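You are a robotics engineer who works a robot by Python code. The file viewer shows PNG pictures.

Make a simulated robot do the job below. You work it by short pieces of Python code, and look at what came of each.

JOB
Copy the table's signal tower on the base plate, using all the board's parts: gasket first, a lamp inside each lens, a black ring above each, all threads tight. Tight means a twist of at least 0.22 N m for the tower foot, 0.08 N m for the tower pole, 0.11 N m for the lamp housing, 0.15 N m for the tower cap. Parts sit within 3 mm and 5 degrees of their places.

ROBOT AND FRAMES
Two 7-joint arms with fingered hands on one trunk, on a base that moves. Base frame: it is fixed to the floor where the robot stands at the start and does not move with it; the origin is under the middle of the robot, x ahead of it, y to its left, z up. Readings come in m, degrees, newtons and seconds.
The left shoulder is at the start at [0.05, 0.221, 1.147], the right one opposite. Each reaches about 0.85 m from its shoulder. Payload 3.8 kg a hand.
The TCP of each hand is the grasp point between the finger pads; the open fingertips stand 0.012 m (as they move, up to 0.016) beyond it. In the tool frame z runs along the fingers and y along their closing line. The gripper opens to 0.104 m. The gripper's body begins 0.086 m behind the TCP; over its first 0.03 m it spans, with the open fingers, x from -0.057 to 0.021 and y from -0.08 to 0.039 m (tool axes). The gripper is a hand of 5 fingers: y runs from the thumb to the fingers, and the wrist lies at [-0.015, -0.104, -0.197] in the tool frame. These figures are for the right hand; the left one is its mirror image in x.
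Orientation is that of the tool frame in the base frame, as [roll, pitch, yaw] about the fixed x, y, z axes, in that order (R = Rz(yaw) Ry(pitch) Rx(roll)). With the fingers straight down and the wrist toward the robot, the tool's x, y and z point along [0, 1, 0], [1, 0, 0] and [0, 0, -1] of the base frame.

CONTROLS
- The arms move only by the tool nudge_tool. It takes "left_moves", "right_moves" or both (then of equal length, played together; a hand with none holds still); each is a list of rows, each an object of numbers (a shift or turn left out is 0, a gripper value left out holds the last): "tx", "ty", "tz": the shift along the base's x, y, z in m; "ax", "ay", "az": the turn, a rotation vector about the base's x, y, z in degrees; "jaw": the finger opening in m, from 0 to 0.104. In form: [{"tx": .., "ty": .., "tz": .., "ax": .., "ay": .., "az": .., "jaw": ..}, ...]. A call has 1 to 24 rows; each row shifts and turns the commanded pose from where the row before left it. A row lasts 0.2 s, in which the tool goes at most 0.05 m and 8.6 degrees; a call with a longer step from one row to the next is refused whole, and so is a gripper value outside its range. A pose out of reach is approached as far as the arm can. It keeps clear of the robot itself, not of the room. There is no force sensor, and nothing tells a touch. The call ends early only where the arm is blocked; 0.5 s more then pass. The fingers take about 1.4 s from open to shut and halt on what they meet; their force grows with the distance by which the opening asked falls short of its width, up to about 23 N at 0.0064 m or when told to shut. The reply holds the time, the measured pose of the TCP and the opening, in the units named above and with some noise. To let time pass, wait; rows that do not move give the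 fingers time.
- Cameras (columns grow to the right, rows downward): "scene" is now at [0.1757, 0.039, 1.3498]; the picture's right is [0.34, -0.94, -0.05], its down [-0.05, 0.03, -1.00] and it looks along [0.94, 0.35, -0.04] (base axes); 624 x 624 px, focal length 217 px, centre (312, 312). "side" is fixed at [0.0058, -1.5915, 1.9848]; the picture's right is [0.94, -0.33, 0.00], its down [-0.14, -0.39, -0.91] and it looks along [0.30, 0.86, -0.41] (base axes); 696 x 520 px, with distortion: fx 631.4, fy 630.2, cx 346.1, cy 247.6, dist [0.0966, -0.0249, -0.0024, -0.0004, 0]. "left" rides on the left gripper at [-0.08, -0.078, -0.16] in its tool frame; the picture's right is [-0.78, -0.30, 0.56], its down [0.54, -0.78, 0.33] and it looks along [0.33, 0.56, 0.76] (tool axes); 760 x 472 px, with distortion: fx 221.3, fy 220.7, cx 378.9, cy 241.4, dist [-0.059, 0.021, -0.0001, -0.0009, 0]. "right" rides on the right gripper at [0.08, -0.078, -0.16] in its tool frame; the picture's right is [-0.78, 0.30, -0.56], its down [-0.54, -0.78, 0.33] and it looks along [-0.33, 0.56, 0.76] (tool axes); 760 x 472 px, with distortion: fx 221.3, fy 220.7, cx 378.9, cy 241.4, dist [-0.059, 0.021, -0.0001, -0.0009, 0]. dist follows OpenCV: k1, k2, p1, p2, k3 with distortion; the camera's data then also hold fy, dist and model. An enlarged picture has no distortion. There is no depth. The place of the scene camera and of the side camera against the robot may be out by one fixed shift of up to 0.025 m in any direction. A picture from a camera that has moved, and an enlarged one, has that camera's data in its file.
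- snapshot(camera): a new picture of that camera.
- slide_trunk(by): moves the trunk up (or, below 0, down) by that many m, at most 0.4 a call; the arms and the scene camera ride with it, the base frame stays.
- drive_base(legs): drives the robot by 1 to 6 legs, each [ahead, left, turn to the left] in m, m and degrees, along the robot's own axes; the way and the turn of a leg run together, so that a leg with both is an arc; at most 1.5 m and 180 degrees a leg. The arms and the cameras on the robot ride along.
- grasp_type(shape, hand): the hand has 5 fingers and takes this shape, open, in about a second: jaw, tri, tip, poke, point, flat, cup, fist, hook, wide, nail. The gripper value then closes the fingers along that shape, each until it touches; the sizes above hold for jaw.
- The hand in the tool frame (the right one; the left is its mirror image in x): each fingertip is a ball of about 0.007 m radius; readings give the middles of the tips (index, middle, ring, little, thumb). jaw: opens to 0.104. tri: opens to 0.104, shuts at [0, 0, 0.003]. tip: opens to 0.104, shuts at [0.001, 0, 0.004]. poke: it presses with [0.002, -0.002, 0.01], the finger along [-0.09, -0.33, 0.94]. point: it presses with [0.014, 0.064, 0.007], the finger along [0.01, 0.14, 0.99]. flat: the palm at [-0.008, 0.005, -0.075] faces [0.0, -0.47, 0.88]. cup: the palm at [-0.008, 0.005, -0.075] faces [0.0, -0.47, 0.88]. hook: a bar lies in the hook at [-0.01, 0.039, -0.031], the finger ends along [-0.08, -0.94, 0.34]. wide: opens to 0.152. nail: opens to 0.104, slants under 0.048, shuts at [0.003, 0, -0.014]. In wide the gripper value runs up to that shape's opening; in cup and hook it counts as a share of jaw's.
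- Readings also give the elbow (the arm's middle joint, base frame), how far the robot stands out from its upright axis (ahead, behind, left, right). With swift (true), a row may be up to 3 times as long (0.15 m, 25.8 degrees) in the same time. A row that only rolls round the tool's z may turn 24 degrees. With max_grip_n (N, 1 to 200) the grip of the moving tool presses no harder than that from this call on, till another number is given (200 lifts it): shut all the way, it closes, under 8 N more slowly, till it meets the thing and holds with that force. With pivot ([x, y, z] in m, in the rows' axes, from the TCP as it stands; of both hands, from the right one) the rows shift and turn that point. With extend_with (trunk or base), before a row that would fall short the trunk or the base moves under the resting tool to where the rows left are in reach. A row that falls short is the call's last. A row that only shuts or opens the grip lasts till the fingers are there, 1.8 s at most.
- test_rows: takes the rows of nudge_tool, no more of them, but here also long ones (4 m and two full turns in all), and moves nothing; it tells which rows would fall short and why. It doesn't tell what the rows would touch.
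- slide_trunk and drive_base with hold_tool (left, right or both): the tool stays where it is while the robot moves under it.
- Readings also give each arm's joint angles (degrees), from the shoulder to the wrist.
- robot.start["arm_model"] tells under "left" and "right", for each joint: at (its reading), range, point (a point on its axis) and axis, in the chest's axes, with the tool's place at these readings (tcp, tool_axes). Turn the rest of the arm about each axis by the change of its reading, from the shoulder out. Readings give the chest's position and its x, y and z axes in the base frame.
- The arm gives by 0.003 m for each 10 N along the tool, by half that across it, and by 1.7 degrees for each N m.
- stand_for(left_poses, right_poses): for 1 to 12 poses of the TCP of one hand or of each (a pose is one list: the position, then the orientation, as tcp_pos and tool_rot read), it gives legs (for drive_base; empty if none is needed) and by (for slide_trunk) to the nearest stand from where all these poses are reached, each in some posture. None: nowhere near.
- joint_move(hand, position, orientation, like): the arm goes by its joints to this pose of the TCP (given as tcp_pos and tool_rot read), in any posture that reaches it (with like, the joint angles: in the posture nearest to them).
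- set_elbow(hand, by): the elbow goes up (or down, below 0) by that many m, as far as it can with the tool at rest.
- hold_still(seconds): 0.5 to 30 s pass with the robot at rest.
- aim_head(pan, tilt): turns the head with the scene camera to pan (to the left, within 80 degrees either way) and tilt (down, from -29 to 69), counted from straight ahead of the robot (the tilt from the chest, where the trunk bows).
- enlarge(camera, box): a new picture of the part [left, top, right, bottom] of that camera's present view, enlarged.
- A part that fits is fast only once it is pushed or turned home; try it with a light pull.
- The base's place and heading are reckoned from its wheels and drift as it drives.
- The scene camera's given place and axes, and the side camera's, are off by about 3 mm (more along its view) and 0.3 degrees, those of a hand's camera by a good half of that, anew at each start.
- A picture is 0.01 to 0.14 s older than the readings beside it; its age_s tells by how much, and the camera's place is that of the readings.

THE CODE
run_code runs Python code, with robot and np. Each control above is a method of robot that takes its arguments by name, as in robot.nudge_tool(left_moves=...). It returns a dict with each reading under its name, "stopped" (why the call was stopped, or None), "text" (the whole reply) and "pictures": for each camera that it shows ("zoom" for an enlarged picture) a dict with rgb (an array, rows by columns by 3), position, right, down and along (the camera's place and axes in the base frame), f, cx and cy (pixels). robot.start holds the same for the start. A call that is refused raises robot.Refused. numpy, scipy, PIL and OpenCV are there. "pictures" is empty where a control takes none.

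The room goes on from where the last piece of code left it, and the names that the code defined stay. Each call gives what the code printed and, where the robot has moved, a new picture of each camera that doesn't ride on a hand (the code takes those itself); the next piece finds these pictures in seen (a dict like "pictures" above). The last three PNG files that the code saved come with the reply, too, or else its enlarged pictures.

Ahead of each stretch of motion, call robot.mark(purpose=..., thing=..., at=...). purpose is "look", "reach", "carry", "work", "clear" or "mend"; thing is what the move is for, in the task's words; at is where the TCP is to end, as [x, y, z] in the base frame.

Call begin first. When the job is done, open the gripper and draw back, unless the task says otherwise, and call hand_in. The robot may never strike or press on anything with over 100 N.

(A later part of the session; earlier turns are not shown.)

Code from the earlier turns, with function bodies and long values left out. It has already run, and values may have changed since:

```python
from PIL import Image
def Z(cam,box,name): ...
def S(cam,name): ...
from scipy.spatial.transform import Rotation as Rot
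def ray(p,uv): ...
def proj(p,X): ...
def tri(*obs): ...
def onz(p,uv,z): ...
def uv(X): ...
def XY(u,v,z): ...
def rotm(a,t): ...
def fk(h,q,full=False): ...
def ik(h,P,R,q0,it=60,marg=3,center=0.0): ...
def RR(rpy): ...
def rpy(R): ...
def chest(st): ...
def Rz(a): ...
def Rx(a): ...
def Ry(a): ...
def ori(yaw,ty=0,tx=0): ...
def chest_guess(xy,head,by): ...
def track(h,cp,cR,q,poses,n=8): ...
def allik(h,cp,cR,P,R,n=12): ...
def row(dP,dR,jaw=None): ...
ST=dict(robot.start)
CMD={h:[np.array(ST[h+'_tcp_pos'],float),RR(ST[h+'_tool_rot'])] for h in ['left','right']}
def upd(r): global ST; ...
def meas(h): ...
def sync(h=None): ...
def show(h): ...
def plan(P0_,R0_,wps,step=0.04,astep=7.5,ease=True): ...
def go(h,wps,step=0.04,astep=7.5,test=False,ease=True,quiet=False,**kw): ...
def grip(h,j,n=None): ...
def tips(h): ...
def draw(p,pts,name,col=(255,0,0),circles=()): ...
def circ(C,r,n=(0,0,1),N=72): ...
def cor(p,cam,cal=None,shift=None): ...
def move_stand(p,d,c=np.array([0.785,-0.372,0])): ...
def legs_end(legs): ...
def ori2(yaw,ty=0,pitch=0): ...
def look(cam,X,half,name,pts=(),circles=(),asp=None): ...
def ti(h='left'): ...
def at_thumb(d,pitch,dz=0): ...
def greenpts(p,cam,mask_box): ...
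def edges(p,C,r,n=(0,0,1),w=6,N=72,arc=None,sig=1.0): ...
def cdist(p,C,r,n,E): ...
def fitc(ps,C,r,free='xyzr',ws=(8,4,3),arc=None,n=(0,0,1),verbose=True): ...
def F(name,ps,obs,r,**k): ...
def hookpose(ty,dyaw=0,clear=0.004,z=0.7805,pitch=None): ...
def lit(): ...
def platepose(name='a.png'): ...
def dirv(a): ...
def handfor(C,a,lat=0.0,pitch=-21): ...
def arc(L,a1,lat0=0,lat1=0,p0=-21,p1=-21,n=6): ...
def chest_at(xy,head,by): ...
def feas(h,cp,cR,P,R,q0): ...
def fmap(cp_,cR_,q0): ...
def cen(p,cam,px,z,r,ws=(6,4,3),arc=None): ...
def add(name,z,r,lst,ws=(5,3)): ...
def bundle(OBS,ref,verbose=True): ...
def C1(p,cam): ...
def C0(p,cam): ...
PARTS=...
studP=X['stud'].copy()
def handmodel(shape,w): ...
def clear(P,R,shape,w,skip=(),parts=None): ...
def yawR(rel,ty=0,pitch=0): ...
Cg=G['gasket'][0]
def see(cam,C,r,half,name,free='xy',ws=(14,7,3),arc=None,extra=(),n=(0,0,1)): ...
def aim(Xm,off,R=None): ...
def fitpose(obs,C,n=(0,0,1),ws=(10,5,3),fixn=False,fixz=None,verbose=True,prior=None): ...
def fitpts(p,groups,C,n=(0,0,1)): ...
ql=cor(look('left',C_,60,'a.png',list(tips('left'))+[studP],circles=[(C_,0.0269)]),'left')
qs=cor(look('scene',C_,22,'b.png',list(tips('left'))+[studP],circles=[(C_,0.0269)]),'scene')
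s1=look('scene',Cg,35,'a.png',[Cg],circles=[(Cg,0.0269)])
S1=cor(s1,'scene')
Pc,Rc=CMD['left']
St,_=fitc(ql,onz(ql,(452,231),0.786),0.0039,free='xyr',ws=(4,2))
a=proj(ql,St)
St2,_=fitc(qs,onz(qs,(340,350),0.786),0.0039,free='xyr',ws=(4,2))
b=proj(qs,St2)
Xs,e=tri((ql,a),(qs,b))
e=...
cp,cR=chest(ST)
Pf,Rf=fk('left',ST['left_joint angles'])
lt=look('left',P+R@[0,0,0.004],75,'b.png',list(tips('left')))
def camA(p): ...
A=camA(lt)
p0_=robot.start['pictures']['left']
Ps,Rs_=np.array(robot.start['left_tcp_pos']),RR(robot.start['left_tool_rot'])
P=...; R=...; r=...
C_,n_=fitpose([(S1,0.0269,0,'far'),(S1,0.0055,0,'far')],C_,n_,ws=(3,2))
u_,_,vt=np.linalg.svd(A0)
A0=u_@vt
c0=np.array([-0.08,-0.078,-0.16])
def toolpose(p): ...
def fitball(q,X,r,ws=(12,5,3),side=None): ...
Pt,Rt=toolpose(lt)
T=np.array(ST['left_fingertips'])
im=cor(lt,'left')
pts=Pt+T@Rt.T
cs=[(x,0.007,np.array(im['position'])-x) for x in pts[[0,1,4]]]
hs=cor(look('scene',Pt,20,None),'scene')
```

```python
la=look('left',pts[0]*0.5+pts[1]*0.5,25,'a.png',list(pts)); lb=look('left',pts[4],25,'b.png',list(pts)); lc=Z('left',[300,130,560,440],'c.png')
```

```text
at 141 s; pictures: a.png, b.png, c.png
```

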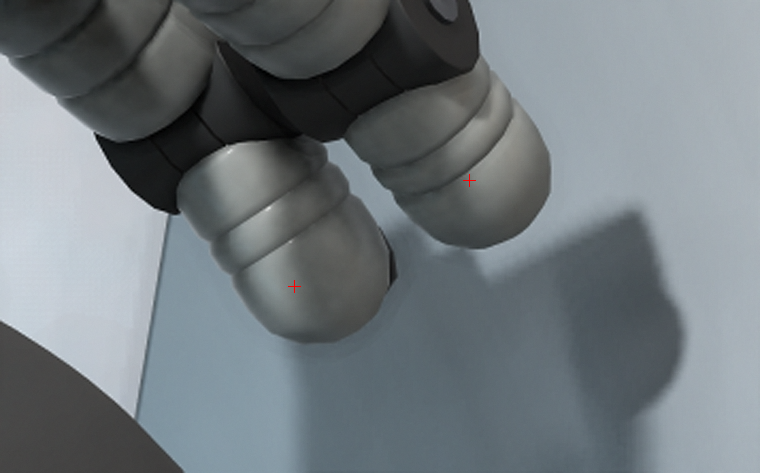

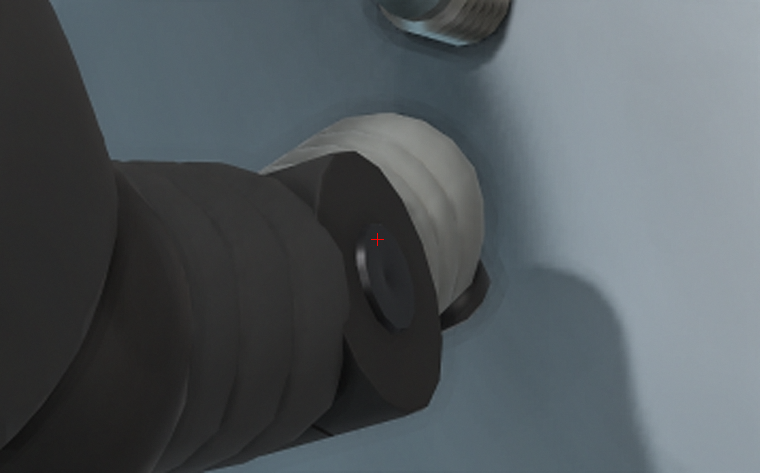

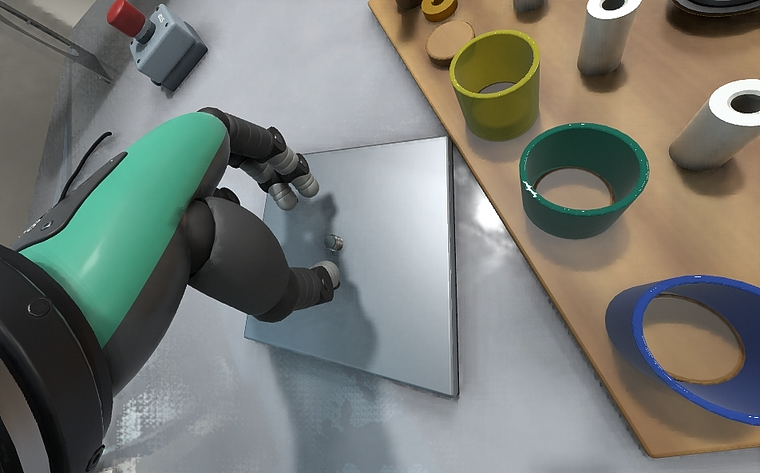

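```python
print(PARTS); show('left'); print(ST['left_fingertips'])
ps=S('scene','a.png'); pl=S('left','b.png'); z=look('scene',Cg,45,'c.png')
```

```text
{'gasket': (array([ 0.9724, -0.0462]), 0.027, 0.772, 0.785), 'foot': (array([ 1.1152, -0.1748]), 0.027, 0.772, 0.7786), 'boss': (array([ 1.1152, -0.1748]), 0.012, 0.772, 0.7995), 'cap': (array([ 1.0217, -0.0743]), 0.018, 0.772, 0.791), 'ringF': (array([ 1.0541, -0.1138]), 0.0183, 0.772, 0.78), 'ring1': (array([1.0059, 0.005 ]), 0.0183, 0.772, 0.7872), 'ring3': (array([ 1.0946, -0.076 ]), 0.0183, 0.772, 0.7872), 'ring4': (array([ 1.1386, -0.1163]), 0.0183, 0.772, 0.7872), 'brass': (array([ 1.2263, -0.0744]), 0.0115, 0.772, 0.78), 'housing': (array([ 1.2068, -0.138 ]), 0.018, 0.772, 0.7945), 'rod': (array([ 1.2068, -0.138 ]), 0.003, 0.772, 1.009), 'pole': (array([ 1.2546, -0.0858]), 0.007, 0.772, 0.945), 'holder': (array([ 1.2546, -0.0858]), 0.0125, 0.772, 0.797), 'disc': (array([ 1.206 , -0.0421]), 0.0145, 0.772, 0.778), 'peg7': (array([ 1.0283, -0.0966]), 0.0045, 0.772, 0.777), 'peg6': (array([ 1.08  , -0.1433]), 0.003, 0.772, 0.776), 'yellow': (array([ 1.1616, -0.0017]), 0.0183, 0.772, 0.821), 'green': (array([1.1176, 0.0385]), 0.0183, 0.772, 0.821), 'blue': (array([1.0736, 0.078 ]), 0.0183, 0.772, 0.821), 'red': (array([ 1.0495, -0.0317]), 0.0183, 0.772, 0.821), 'L1': (array([1.0395, 0.0419]), 0.0085, 0.772, 0.815), 'L2': (array([1.0837, 0.0016]), 0.0085, 0.772, 0.815), 'L3': (array([ 1.128 , -0.0388]), 0.0085, 0.772, 0.815), 'L4': (array([ 1.1722, -0.0791]), 0.0085, 0.772, 0.815)}
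left t 141.1 P [1.2228 0.1097 0.8069] dP(mm) [ 0.7  1.8 -2.2] dR [ 0.18  0.24 -0.4 ] gap 0.0402 q [19.5, 49.3, -1.0, 70.7, 81.9, -76.8, -70.3] el [0.8737, 0.0059, 1.0233]
[[-0.0096, 0.0269, 0.004], [0.0094, 0.027, 0.0029], [0.0249, -0.0074, -0.0551], [0.0366, -0.0095, -0.0619], [-0.0002, -0.0281, 0.0036]]
at 141 s; pictures: a.png, b.png, c.png
```

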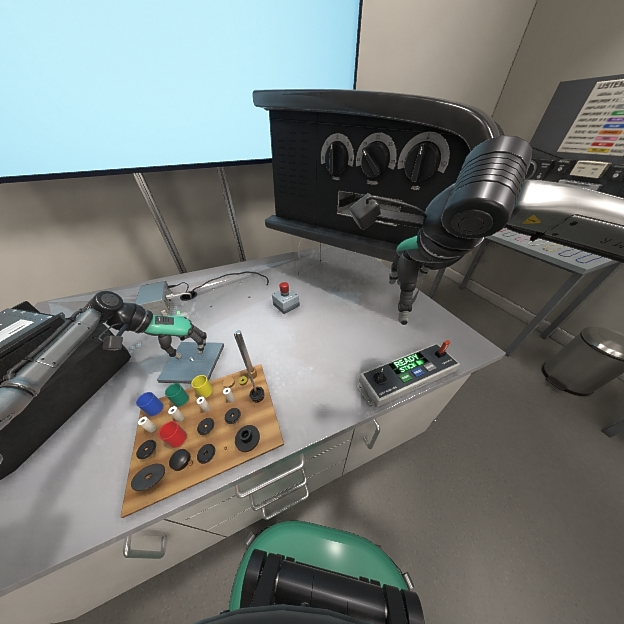

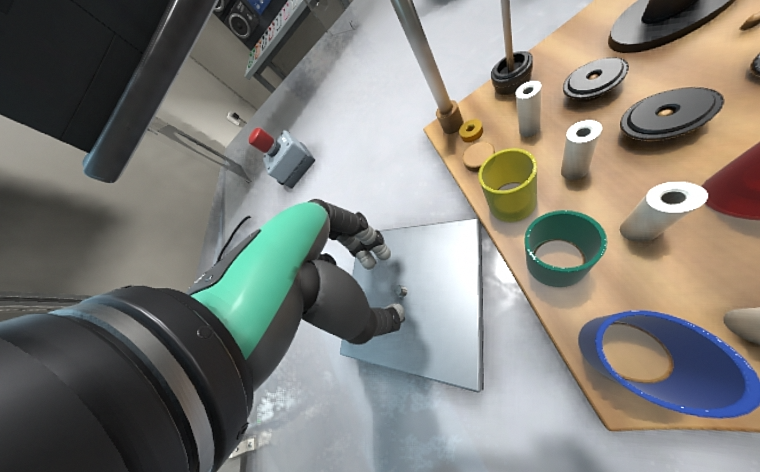

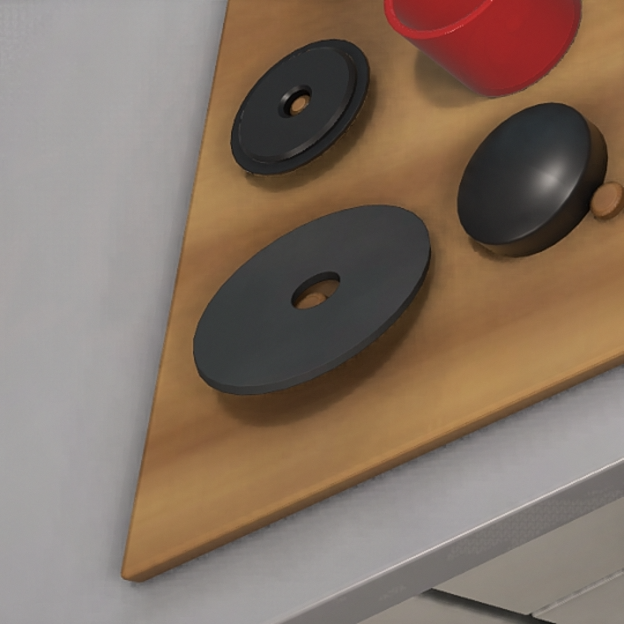

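```python
print(C_,n_)
Rg=yawR(-128)
Ph=np.r_[C_[:2],0.835]
robot.mark(purpose='mend',thing='gasket',at=[float(x) for x in C_])
wp=[(CMD['left'][0]+[-0.02,-0.01,0.055],yawR(-92),0.07),(np.r_[C_[:2]+[0.05,0.035],0.87],yawR(-122),0.07),(Ph,Rg,0.07)]
for P,R,j in wp: print(clear(P,R,'tip',0.07))
print(go('left',wp,test=True))
print(clear(np.r_[C_[:2],C_[2]+0.003],Rg,'tip',0.07,skip=('gasket',)))
```

```text
[ 0.9772 -0.0496  0.7938] [0.4873 0.0897 0.8686]
[(81.1, 'board', 0), (83.2, 'yellow', 0), (87.0, 'green', 7)]
[(38.8, 'red', 0), (47.6, 'L1', 7), (66.8, 'blue', 7)]
[(39.3, 'cap', 0), (40.6, 'gasket', 7), (40.9, 'ring1', 7)]
10 every row is in reach
True
[(12.7, 'ring1', 7), (13.8, 'board', 0), (16.4, 'cap', 0)]
at 141 s; pictures: scene, side
```

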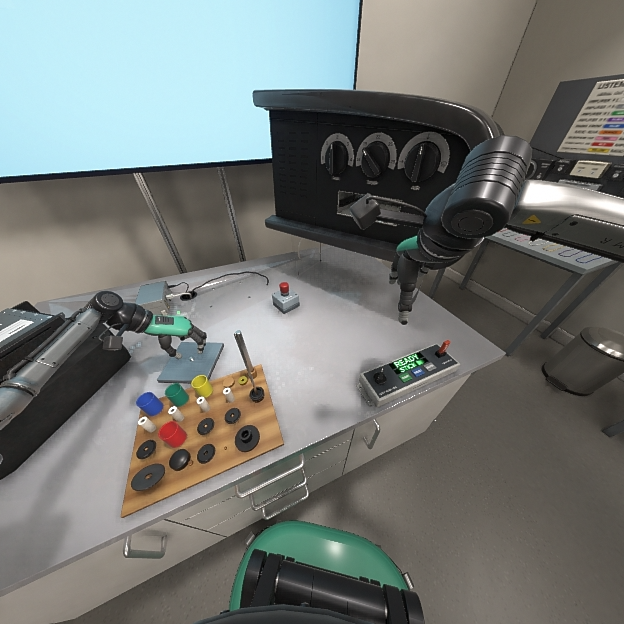

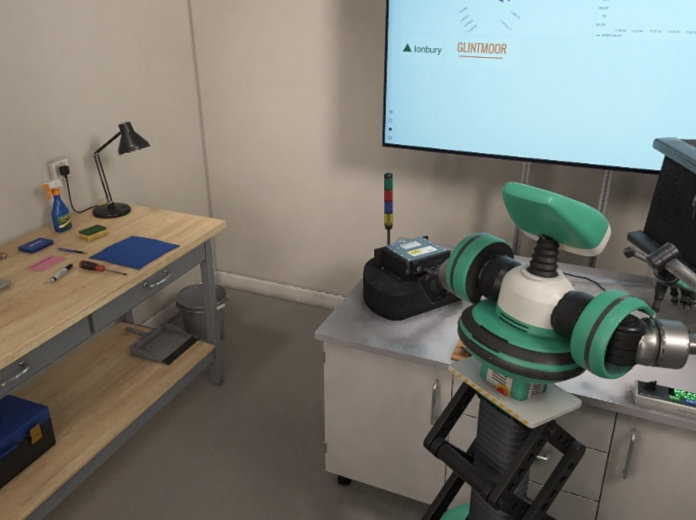

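```python
r=upd(robot.grasp_type(shape='tip',hand='left'))
go('left',wp)
p1=S('left','a.png'); zl=look('left',C_,75,'b.png',circles=[(C_,0.027,n_)]); zs=look('scene',C_,30,'c.png',circles=[(C_,0.027,n_)])
print(ST['left_fingertips'])
```

```text
left t 144.6 P [ 0.9775 -0.0493  0.8345] dP(mm) [ 0.3  0.3 -0.5] dR [-0.2  -0.03 -0.2 ] gap 0.0722 q [-40.6, 38.4, 38.8, 122.8, 88.9, -98.5, -95.8] el [0.6692, -0.0742, 1.0309]
[[-0.0005, 0.0416, 0.004], [0.0087, -0.004, -0.0474], [0.0249, -0.0074, -0.0551], [0.0359, -0.0091, -0.0605], [0.0002, -0.0434, 0.0028]]
at 145 s; pictures: scene, side, a.png, b.png, c.png
```

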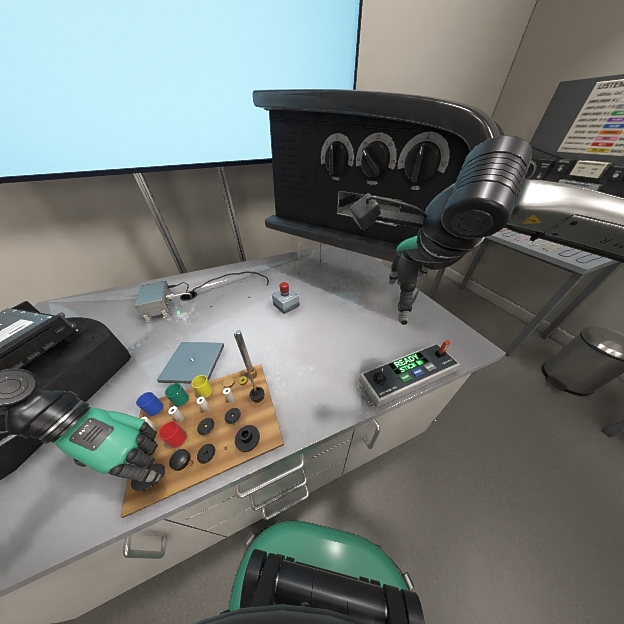

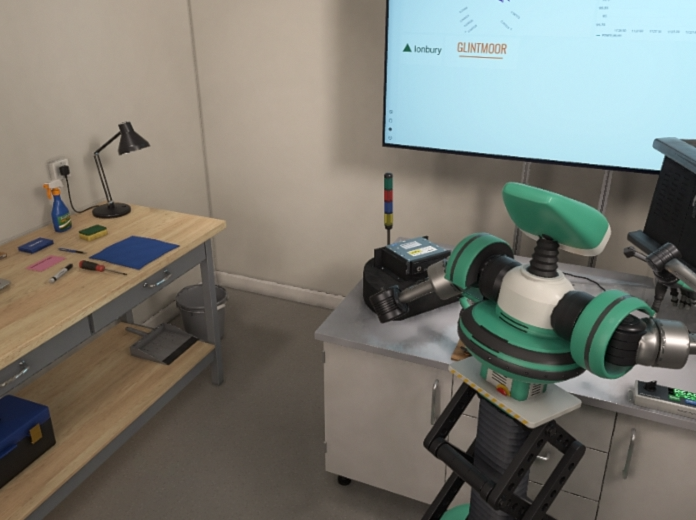

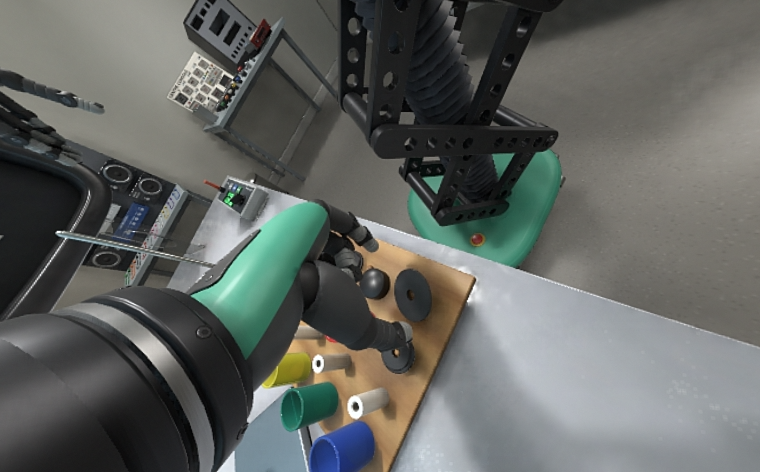

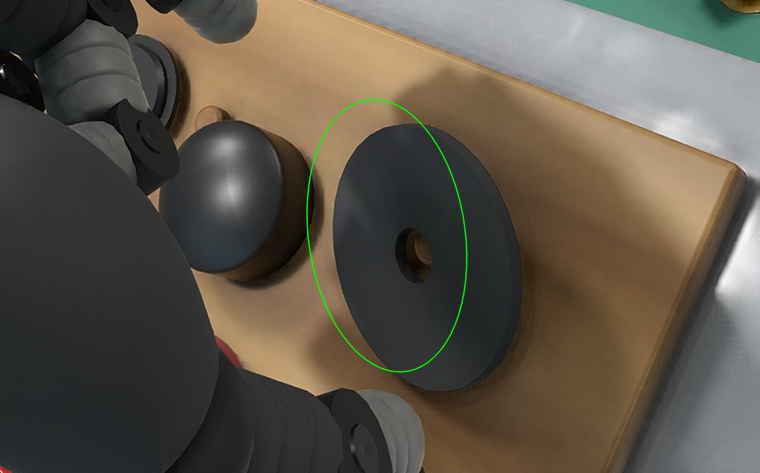

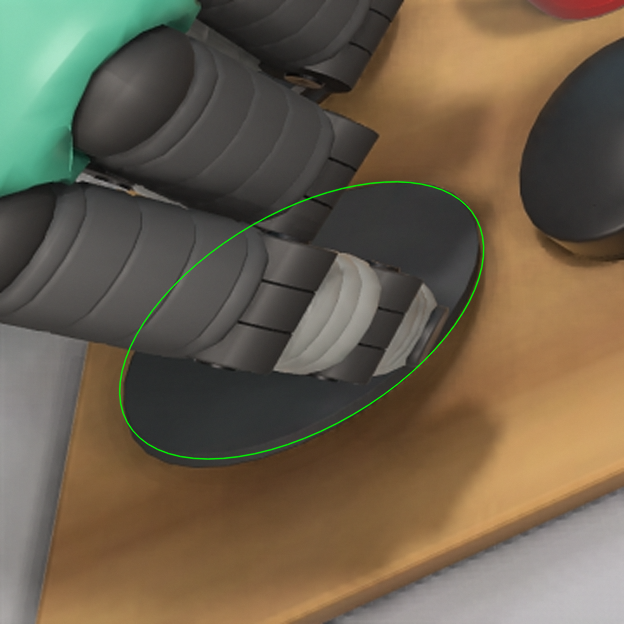

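```python
qs=cor(z,'scene'); ql=cor(zl,'left')
Ch=tri((qs,(316,291)),(ql,(414,255)))
print(Ch)
Ch=Ch[0] if isinstance(Ch,tuple) else Ch
# hand-picked points on the top-face rim
ptsL=[(334,240),(343,175),(370,134),(408,124),(440,138),(470,175),(497,240),(507,300),(497,355),(470,386),(440,391),(400,376),(360,325),(341,280)]
```

```text
(array([ 0.9754, -0.0448,  0.7855]), [0.0012, 0.0012])
at 145 s; pictures: none, as the robot has not moved
```

```python
C1,n1=fitpts(ql,[(0.027,0,ptsL)],Ch,n_); print(C1,n1,np.degrees(np.arccos(n1[2])))
C2,n2=fitpose([(ql,0.027,0,None),(ql,0.0055,0,None)],C1,n1,ws=(5,3))
C3,n3=fitpose([(qs,0.027,0,None),(qs,0.0055,0,None)],Ch,n1,ws=(8,5,3))
C4,n4=fitpose([(ql,0.027,0,None),(ql,0.0055,0,None),(qs,0.027,0,None),(qs,0.0055,0,None)],Ch,n1,ws=(8,5,3))
draw(ql,[Cg],'a.png',circles=[(C2,0.027,n2),(C2,0.0055,n2),(C2-0.003*n2,0.027,n2)])
draw(qs,[Cg],'b.png',circles=[(C2,0.027,n2),(C2,0.0055,n2),(C2-0.003*n2,0.027,n2)])
print(Cg, toolpose(ql)[0]-meas('left')[0], toolpose(cor(p1,'left'))[0]-meas('left')[0])
```

```text
res 2.6
[ 0.974  -0.0447  0.7871] [0.4936 0.1662 0.8537] 31.385997726197086
pose [ 0.975  -0.0456  0.7844] tilt(deg) x,y [25.6  9.1] inl 130 / 138
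pose [ 0.9766 -0.044   0.7858] tilt(deg) x,y [25.9  9. ] inl 139 / 143
pose [ 0.9746 -0.0453  0.7853] tilt(deg) x,y [26.   9.2] inl 159 / 214
[ 0.9724 -0.0462  0.7829] [-0.0024 -0.0006 -0.0005] [-0.0024 -0.0006 -0.0005]
at 145 s; pictures: a.png, b.png
```

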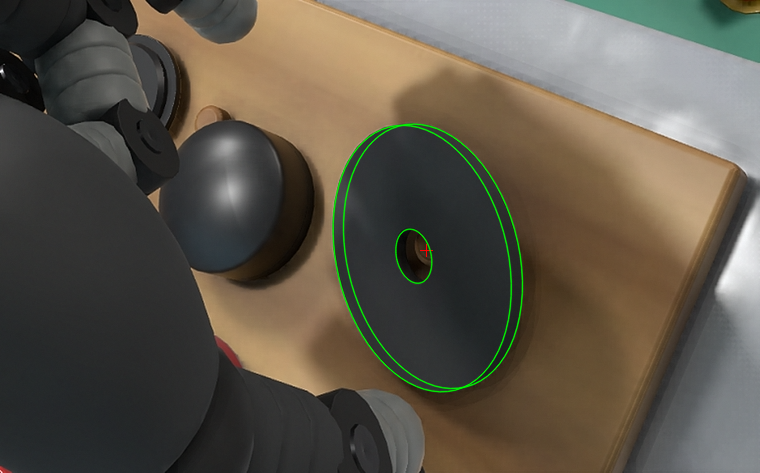

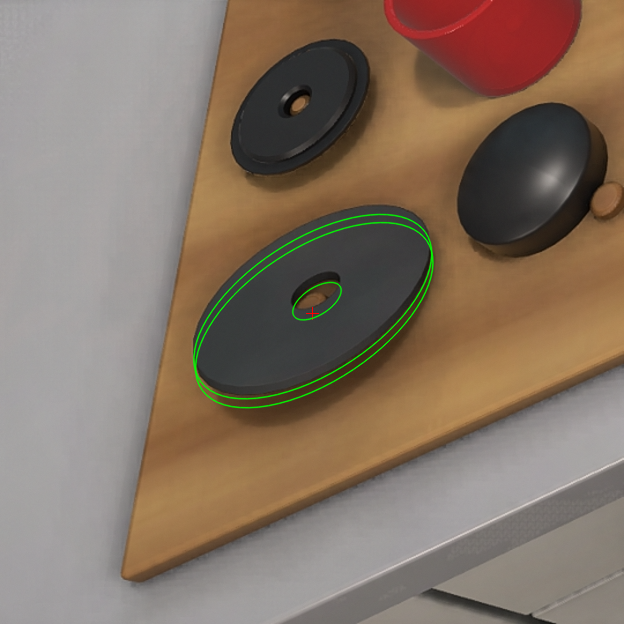

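```python
def ctips(q):
    P,R=toolpose(q); return P+np.array(ST['left_fingertips'])@R.T
def drawballs(q,name,T=None,circles=(),pts=(),rb=0.007):
    T=ctips(q)[[0,4]] if T is None else T
    cs=[(t,rb,t-np.array(q['position'])) for t in T]
    draw(q,list(T)+list(pts),name,circles=cs+list(circles))
Tm=tips('left')
zi=cor(look('left',Tm[0],40,None),'left'); drawballs(zi,'a.png')
zt=cor(look('left',Tm[4],40,None),'left'); drawballs(zt,'b.png')
zs2=cor(look('scene',(Tm[0]+Tm[4])/2,45,None),'scene'); drawballs(zs2,'c.png',T=ctips(zi)[[0,4]])
```

```text
at 145 s; pictures: a.png, b.png, c.png
```

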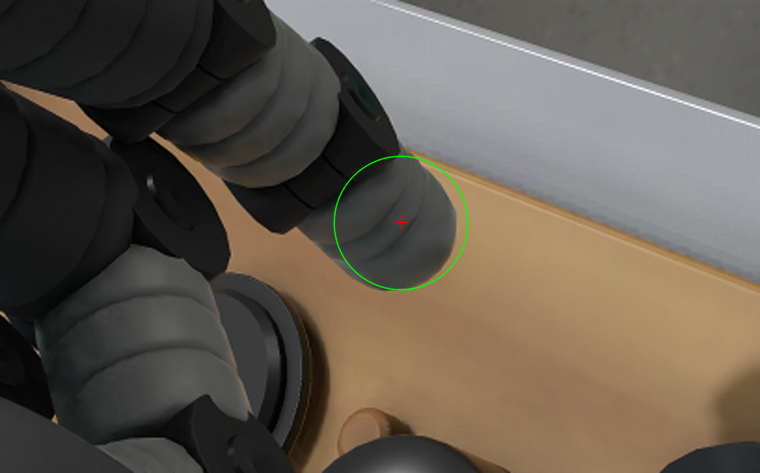

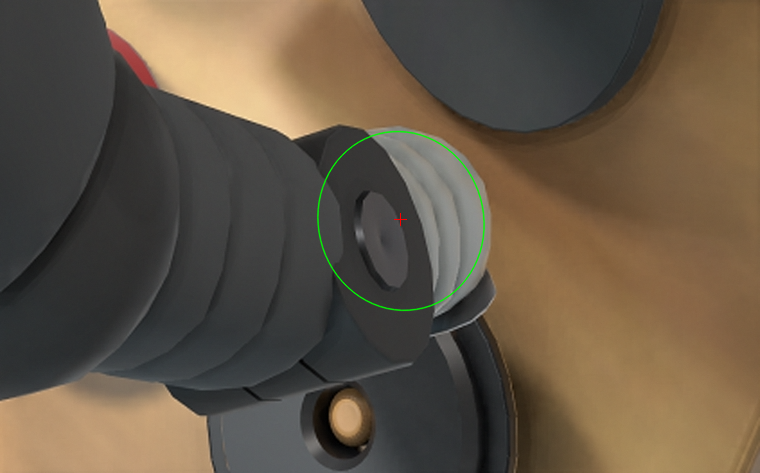

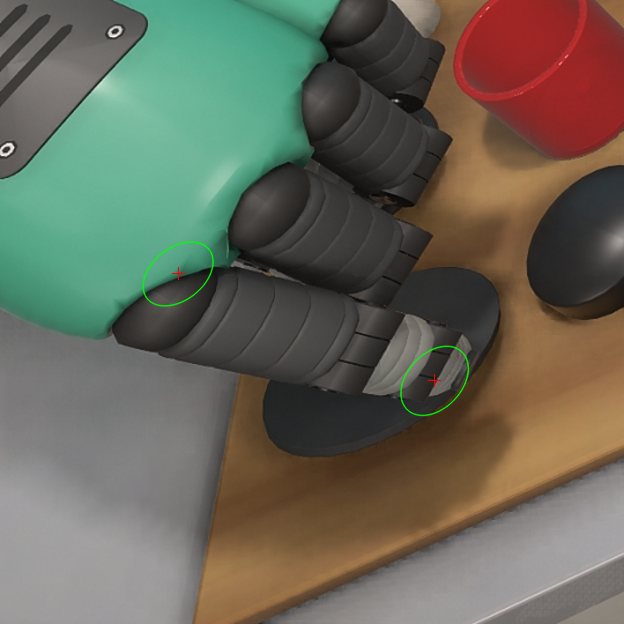

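```python
def camtool(n=3):
    Ps=[];Rs=[]
    for i in range(n):
        q=cor(robot.snapshot(camera='left')['pictures']['left'],'left'); P,R=toolpose(q); Ps.append(P); Rs.append(R)
    return np.mean(Ps,0),Rot.from_matrix(np.array(Rs)).mean().as_matrix()
def aimc(Xm,off,R=None,PR=None):
    """commanded position that brings tool point off (camera-derived frame) onto Xm"""
    P,Rm=PR or camtool(); Pc,Rc=CMD['left']; X0=P+Rm@off
    if R is None: R=Rc
    return Pc+Rc@off+(Xm-X0)-R@off
for i in range(3): print(camtool(1)[0])
Gm=C2-0.0015*n2
offT=np.array([0,-0.0007,0.0035])
Rg=yawR(-118)
Pg=aimc(Gm+[0,0,-0.0003],offT,Rg); print(Pg,clear(Pg+[0,0,0.002],Rg,'tip',0.066,skip=('gasket',)))
go('left',[(Pg+[0,0,0.025],Rg,0.066),(Pg,Rg,0.066)],step=0.02)
zl=cor(look('left',Gm,75,None),'left')
C5,n5=fitpose([(zl,0.027,0,None),(zl,0.0055,0,None)],C2,n2,ws=(8,5,3))
drawballs(zl,'a.png',circles=[(C5,0.027,n5),(C5-0.003*n5,0.027,n5)])
P_,R_=toolpose(zl); print('mid-plane centre in tool',R_.T@(C5-0.0015*n5-P_),'n',R_.T@n5, ST['left_fingertips'])
zs=look('scene',Gm,35,'b.png')
```

```text
[ 0.9751 -0.0499  0.834 ]
[ 0.9751 -0.0499  0.834 ]
[ 0.9751 -0.0499  0.834 ]
[ 0.9767 -0.0462  0.7872] [(6.2, 'board', 0), (8.0, 'cap', 0), (8.5, 'red', 16)]
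left t 145.7 P [ 0.9766 -0.0463  0.7853] dP(mm) [-0.1 -0.1 -1.9] dR [-0.26  0.12 -0.2 ] gap 0.0687 q [-40.3, 33.7, 34.8, 117.8, 83.8, -90.8, -95.4] el [0.6651, -0.0957, 1.0165]
pose [ 0.9739 -0.0448  0.7851] tilt(deg) x,y [26.   8.9] inl 126 / 143
mid-plane centre in tool [-0.0005 -0.002   0.0013] n [ 0.4734  0.0078 -0.8808] [[0.0005, 0.0399, 0.0041], [0.0087, -0.004, -0.0474], [0.0249, -0.0074, -0.0551], [0.036, -0.0078, -0.0618], [0.0004, -0.0403, 0.0033]]
at 146 s; pictures: scene, side, a.png, b.png
```

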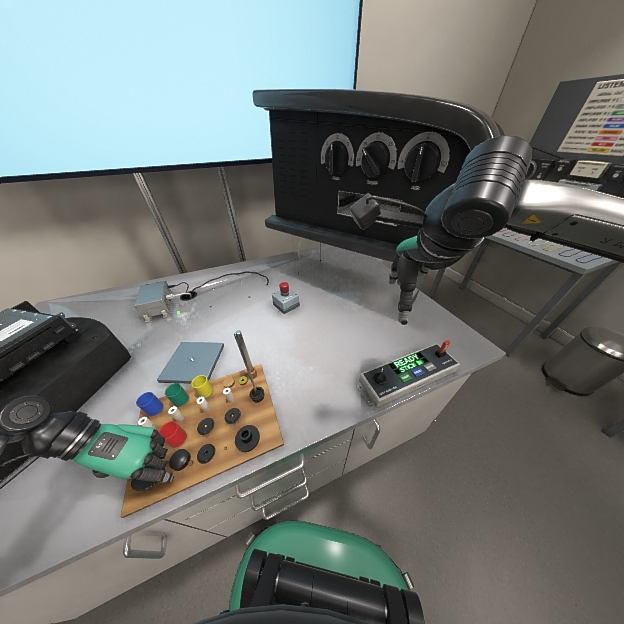

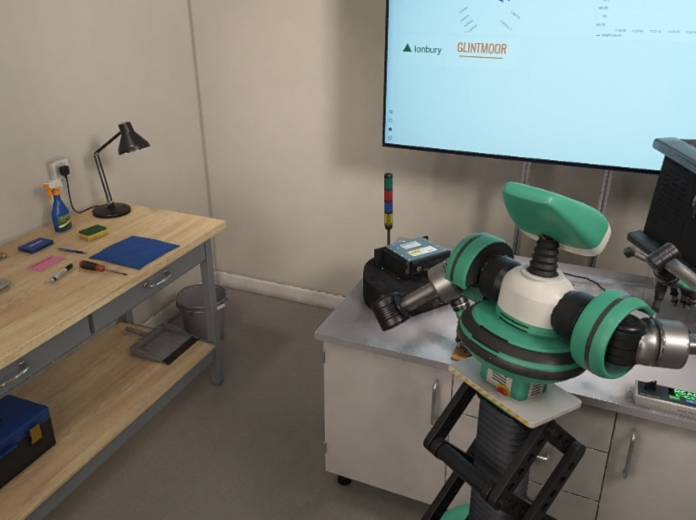

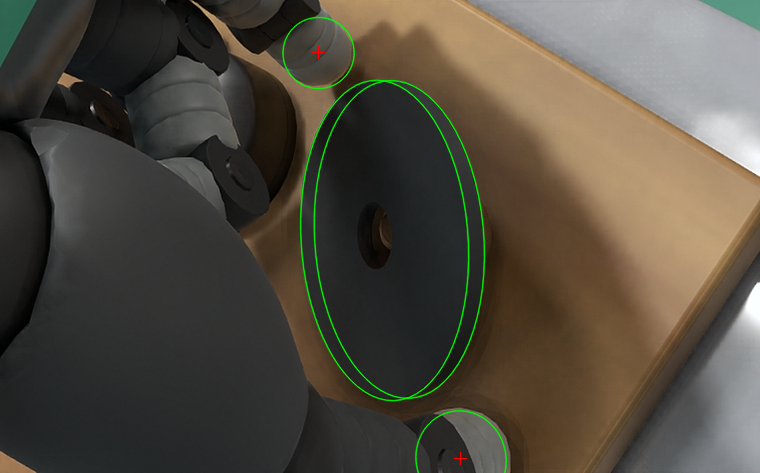

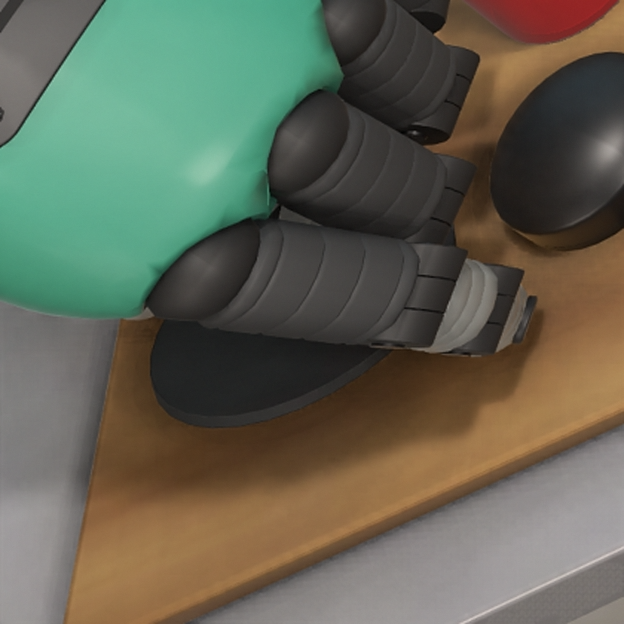

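```python
go('left',[(CMD['left'][0]+[0,0,0.0008],Rg,0.060)],max_grip_n=7,quiet=True)
grip('left',0.046,7)
def gask(name,C=None,n=None,half=75):
    zl=cor(look('left',C,half,None),'left')
    C5,n5=fitpose([(zl,0.027,0,None),(zl,0.0055,0,None)],C,n,ws=(14,8,5,3))
    drawballs(zl,name,circles=[(C5,0.027,n5),(C5-0.003*n5,0.027,n5)])
    P_,R_=toolpose(zl); ct=R_.T@(C5-P_); nt=R_.T@n5; print('top centre in tool',ct,'n',nt, ST['left_fingertips'][0],ST['left_fingertips'][4])
    return C5,n5,ct,nt
C5,n5,ct,nt=gask('a.png',C5,n5)
```

```text
left t 147.8 P [ 0.9772 -0.0458  0.7882] dP(mm) [0.5 0.4 0.2] dR [-0.13  0.06 -0.2 ] gap 0.0451 q [-40.3, 33.8, 35.1, 118.1, 83.9, -91.0, -95.2] el [0.6659, -0.0965, 1.0184]
tips [[-0.0003, 0.0289, 0.0035], [0.0092, -0.0043, -0.0528], [0.025, -0.0067, -0.0606], [0.0356, -0.0076, -0.0652], [-0.0005, -0.0322, 0.0034]]
pose [ 0.9738 -0.0455  0.7846] tilt(deg) x,y [25.7  8.3] inl 56 / 64
top centre in tool [-0.0021 -0.0019  0.0031] n [ 0.4676  0.0158 -0.8838] [-0.0003, 0.0289, 0.0035] [-0.0005, -0.0322, 0.0034]
at 148 s; pictures: scene, side, a.png
```

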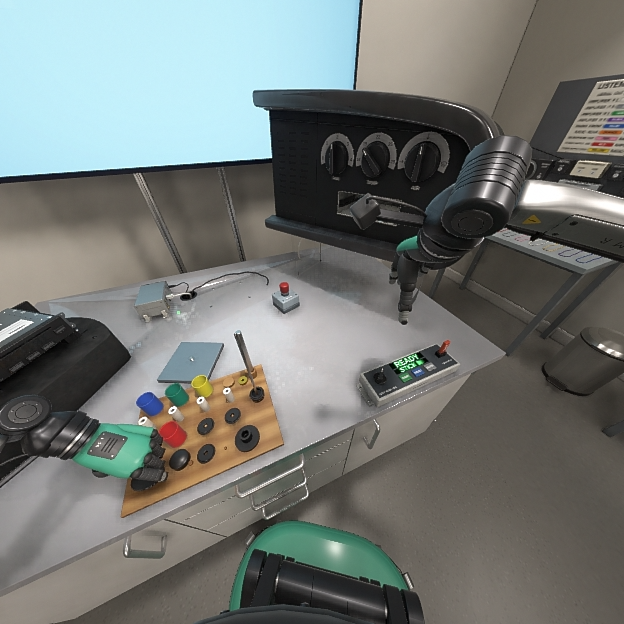

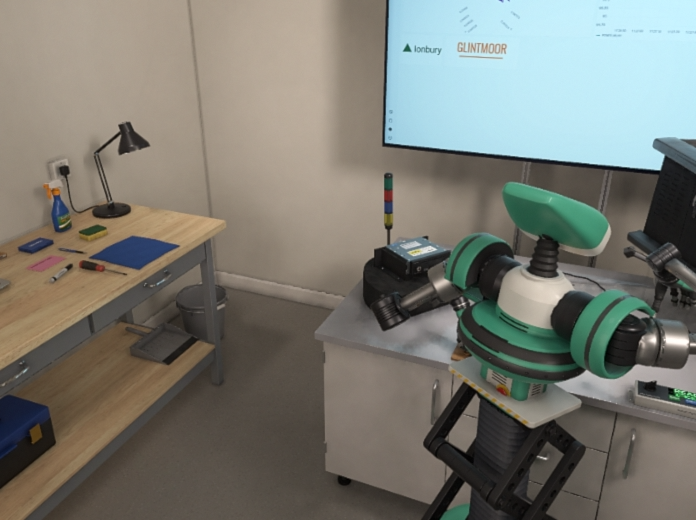

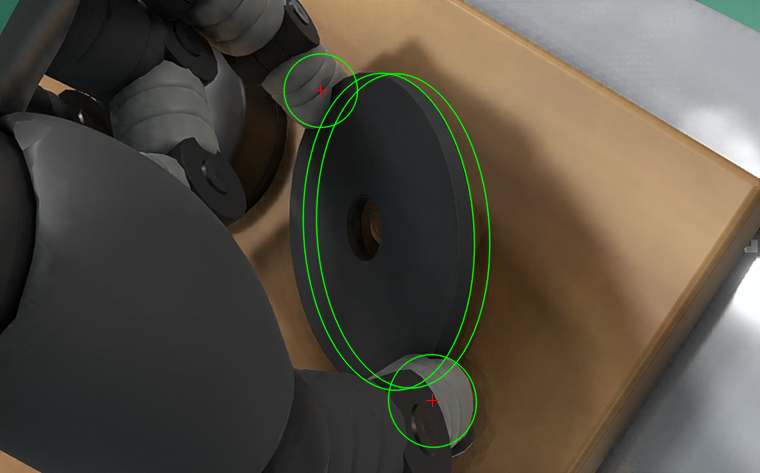

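```python
zl=cor(look('left',C5,75,None),'left'); Image.fromarray(zl['rgb']).save('b.png')
im=zl['rgb'].astype(float); Image.fromarray(np.clip((im/255)**0.55*255*1.2,0,255).astype(np.uint8)).resize((1520,946),Image.LANCZOS).save('a.png')
```

```text
at 148 s; pictures: b.png, a.png
```

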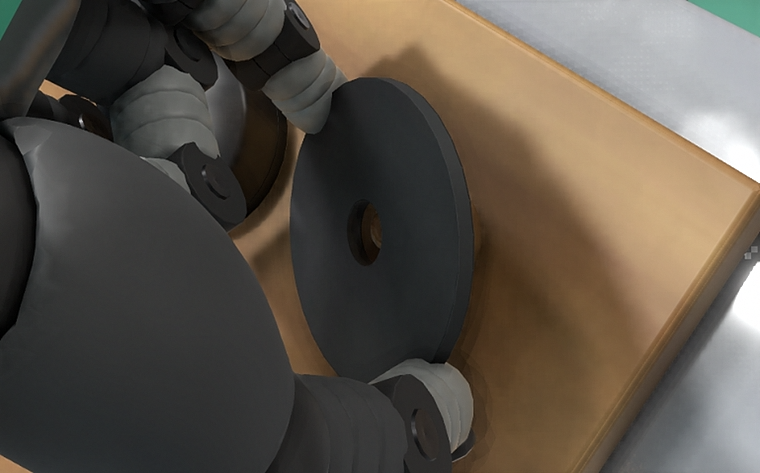

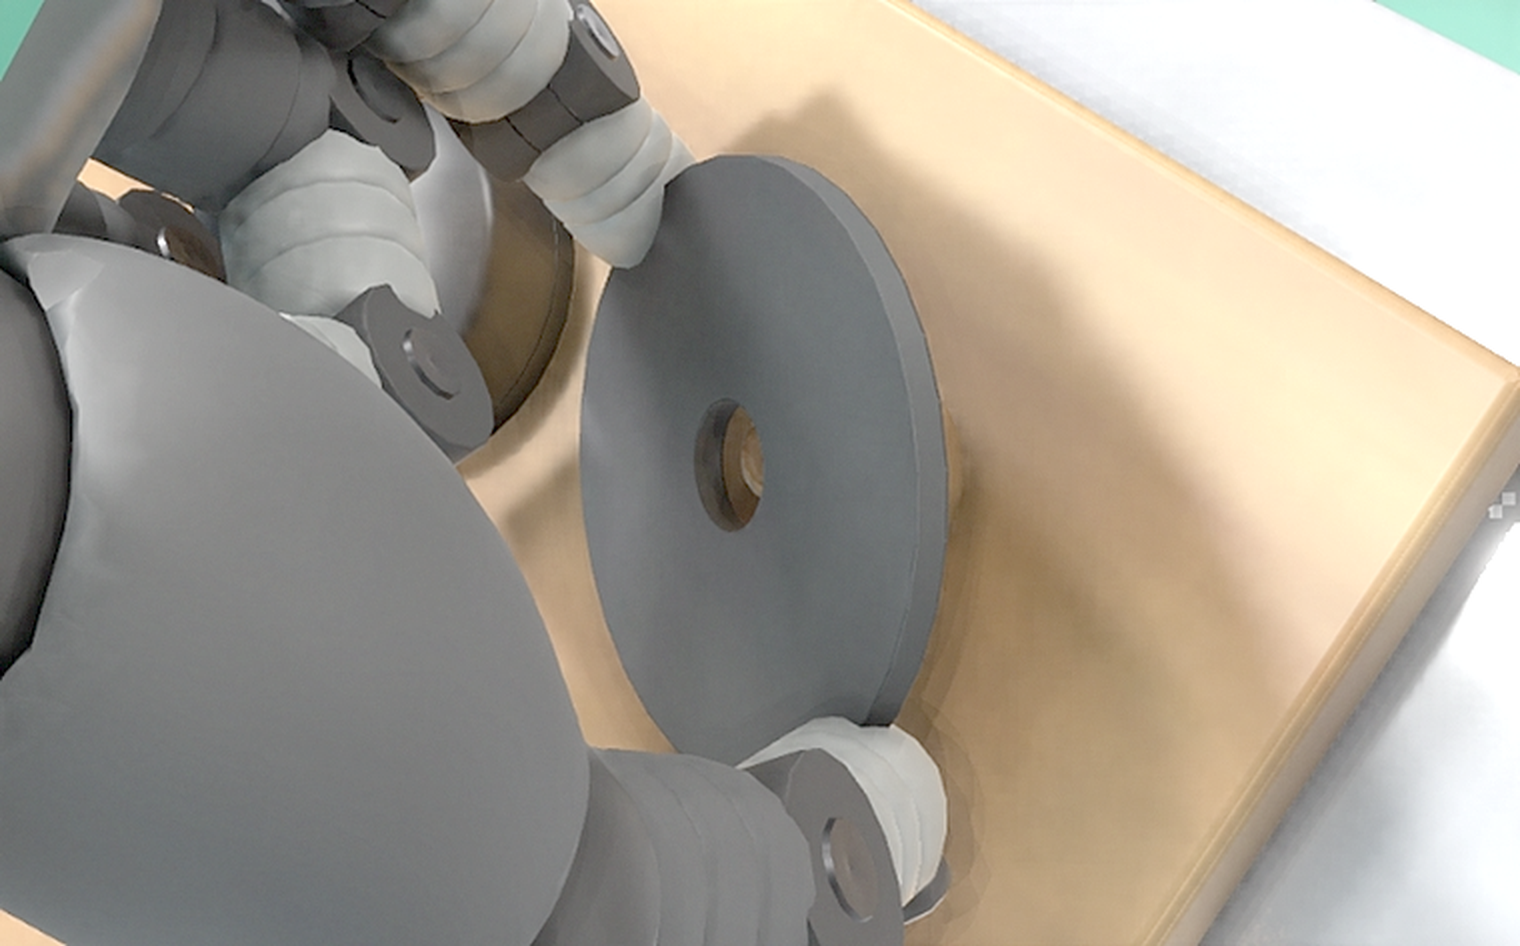

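```python
top=np.array([(581,420),(588,330),(606,275),(690,168),(740,155),(800,175),(850,235),(890,330),(914,430),(920,520),(910,620),(885,690),(670,748),(625,670),(595,570)])/2
bot=np.array([(820,175),(870,225),(915,310),(940,400),(948,500),(940,610),(915,690)])/2
hole=np.array([(695,455),(705,415),(725,398),(752,415),(764,470),(755,515),(735,531),(708,510)])/2
C6,n6=fitpts(zl,[(0.027,0,top),(0.027,-0.003,bot),(0.0055,0,hole)],C5,n5); print(C6,n6)
P_,R_=toolpose(zl); ct=R_.T@(C6-P_); nt=R_.T@n6; print(ct,nt,ct-0.0015*nt)
drawballs(zl,'a.png',circles=[(C6,0.027,n6),(C6-0.003*n6,0.027,n6),(C6,0.0055,n6)])
```

```text
res 2.2
[ 0.975  -0.0449  0.7875] [0.4505 0.1562 0.879 ]
[-0.0009 -0.002   0.0002] [ 0.4732  0.0049 -0.8809] [-0.0016 -0.002   0.0015]
at 148 s; pictures: a.png
```

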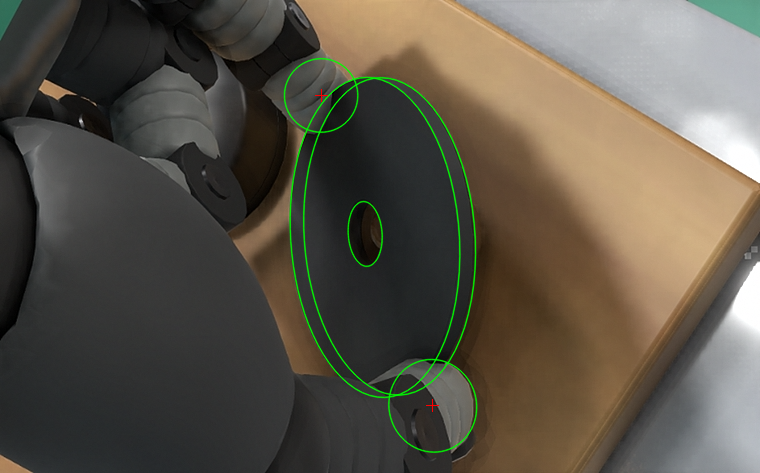

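```python
robot.mark(purpose='carry',thing='gasket',at=[1.2203,0.1105,0.786])
P0=CMD['left'][0].copy()
go('left',[(P0+[0.002,0.001,0.008],Rg),(P0+[0.002,0.001,0.025],Rg)],step=0.008,ease=False)
def heldfit(ct,nt,obs,name,half=75,ws=(6,4,3),gamma=None):
    P_,R_=camtool(1); C=P_+R_@ct; n=R_@nt
    zl=cor(look('left',C,half,None),'left'); P_,R_=toolpose(zl); C=P_+R_@ct; n=R_@nt
    C,n=fitpose([(zl,r,o,a) for r,o,a in obs],C,n,ws=ws)
    drawballs(zl,name,circles=[(C+o*n,r,n) for r,o,a in obs])
    ct2=R_.T@(C-P_); nt2=R_.T@n; print('in tool',ct2,'n',nt2,'tips',ST['left_fingertips'][0],ST['left_fingertips'][4])
    return ct2,nt2,zl
obsG=[(0.027,0,'far'),(0.027,-0.003,'near'),(0.0055,0,None)]
ct2,nt2,zl=heldfit(ct,nt,obsG,'a.png')
```

```text
left t 149.0 P [ 0.9792 -0.0451  0.8122] dP(mm) [ 0.5  0.1 -0.8] dR [-0.13  0.06 -0.2 ] gap 0.0456 q [-40.7, 34.4, 38.1, 121.0, 85.9, -93.3, -92.4] el [0.6666, -0.0912, 1.0222]
pose [ 0.9771 -0.0451  0.8116] tilt(deg) x,y [24.8  8. ] inl 121 / 132
in tool [-0.0002 -0.0018  0.0018] n [ 0.4516  0.0153 -0.8921] tips [-0.0003, 0.0289, 0.0035] [-0.0001, -0.0333, 0.0029]
at 149 s; pictures: scene, side, a.png
```

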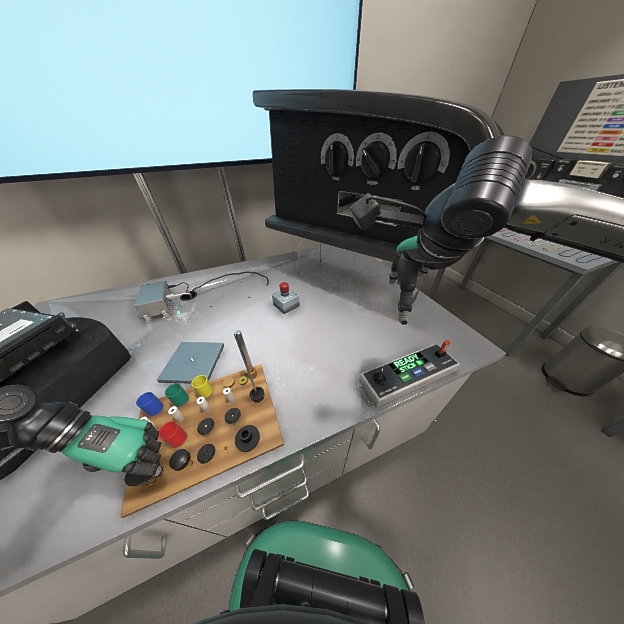

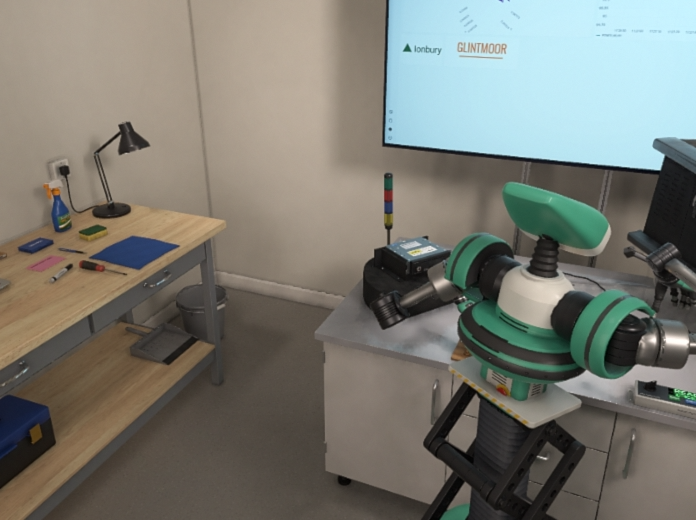

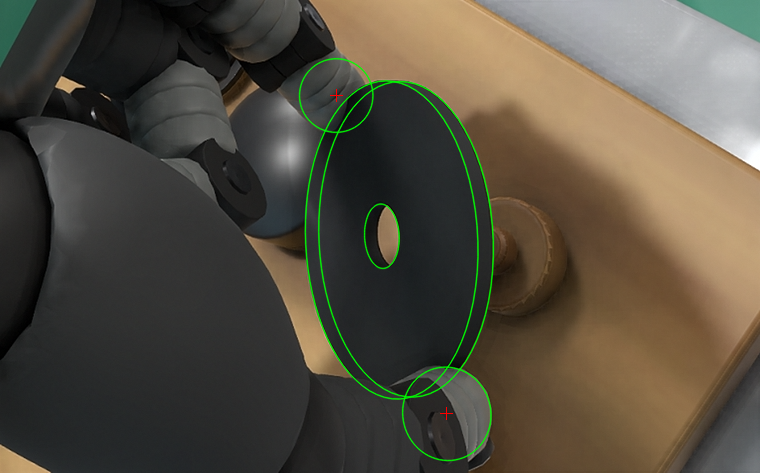

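```python
upd(robot.hold_still(seconds=1.0))
ct3,nt3,zl=heldfit(ct2,nt2,obsG,'a.png')
for yw in (-120,-100,-85,-60,-45):
    R=yawR(yw,27); 
    wp=[(np.r_[CMD['left'][0][:2]+[0.01,0.01],0.875],yawR(-115,3)),(np.r_[studP[:2]-[0.03,0.02],0.875],yawR(yw,24)),(np.r_[studP[:2],0.81],R)]
    print(yw,clear(np.r_[studP[:2],0.786],R,'tip',0.046)); go('left',wp,test=True)
```

```text
pose [ 0.977  -0.0449  0.8116] tilt(deg) x,y [24.9  7.9] inl 123 / 130
in tool [-0.0003 -0.0019  0.0015] n [ 0.4525  0.0169 -0.8916] tips [-0.0003, 0.0289, 0.0035] [-0.0001, -0.0333, 0.0029]
-120 [(3.3, 'board', 7), (49.8, 'yellow', 6), (53.4, 'green', 6)]
11 every row is in reach
-100 [(3.3, 'board', 7), (46.4, 'blue', 24), (51.3, 'yellow', 6)]
11 every row is in reach
-85 [(3.3, 'board', 7), (48.9, 'blue', 24), (49.9, 'green', 12)]
11 every row is in reach
-60 [(3.3, 'board', 7), (46.9, 'green', 12), (51.8, 'yellow', 12)]
13 every row is in reach
-45 [(3.3, 'board', 7), (47.9, 'yellow', 12), (48.9, 'green', 11)]
15 every row is in reach
at 150 s; pictures: scene, side, a.png
```

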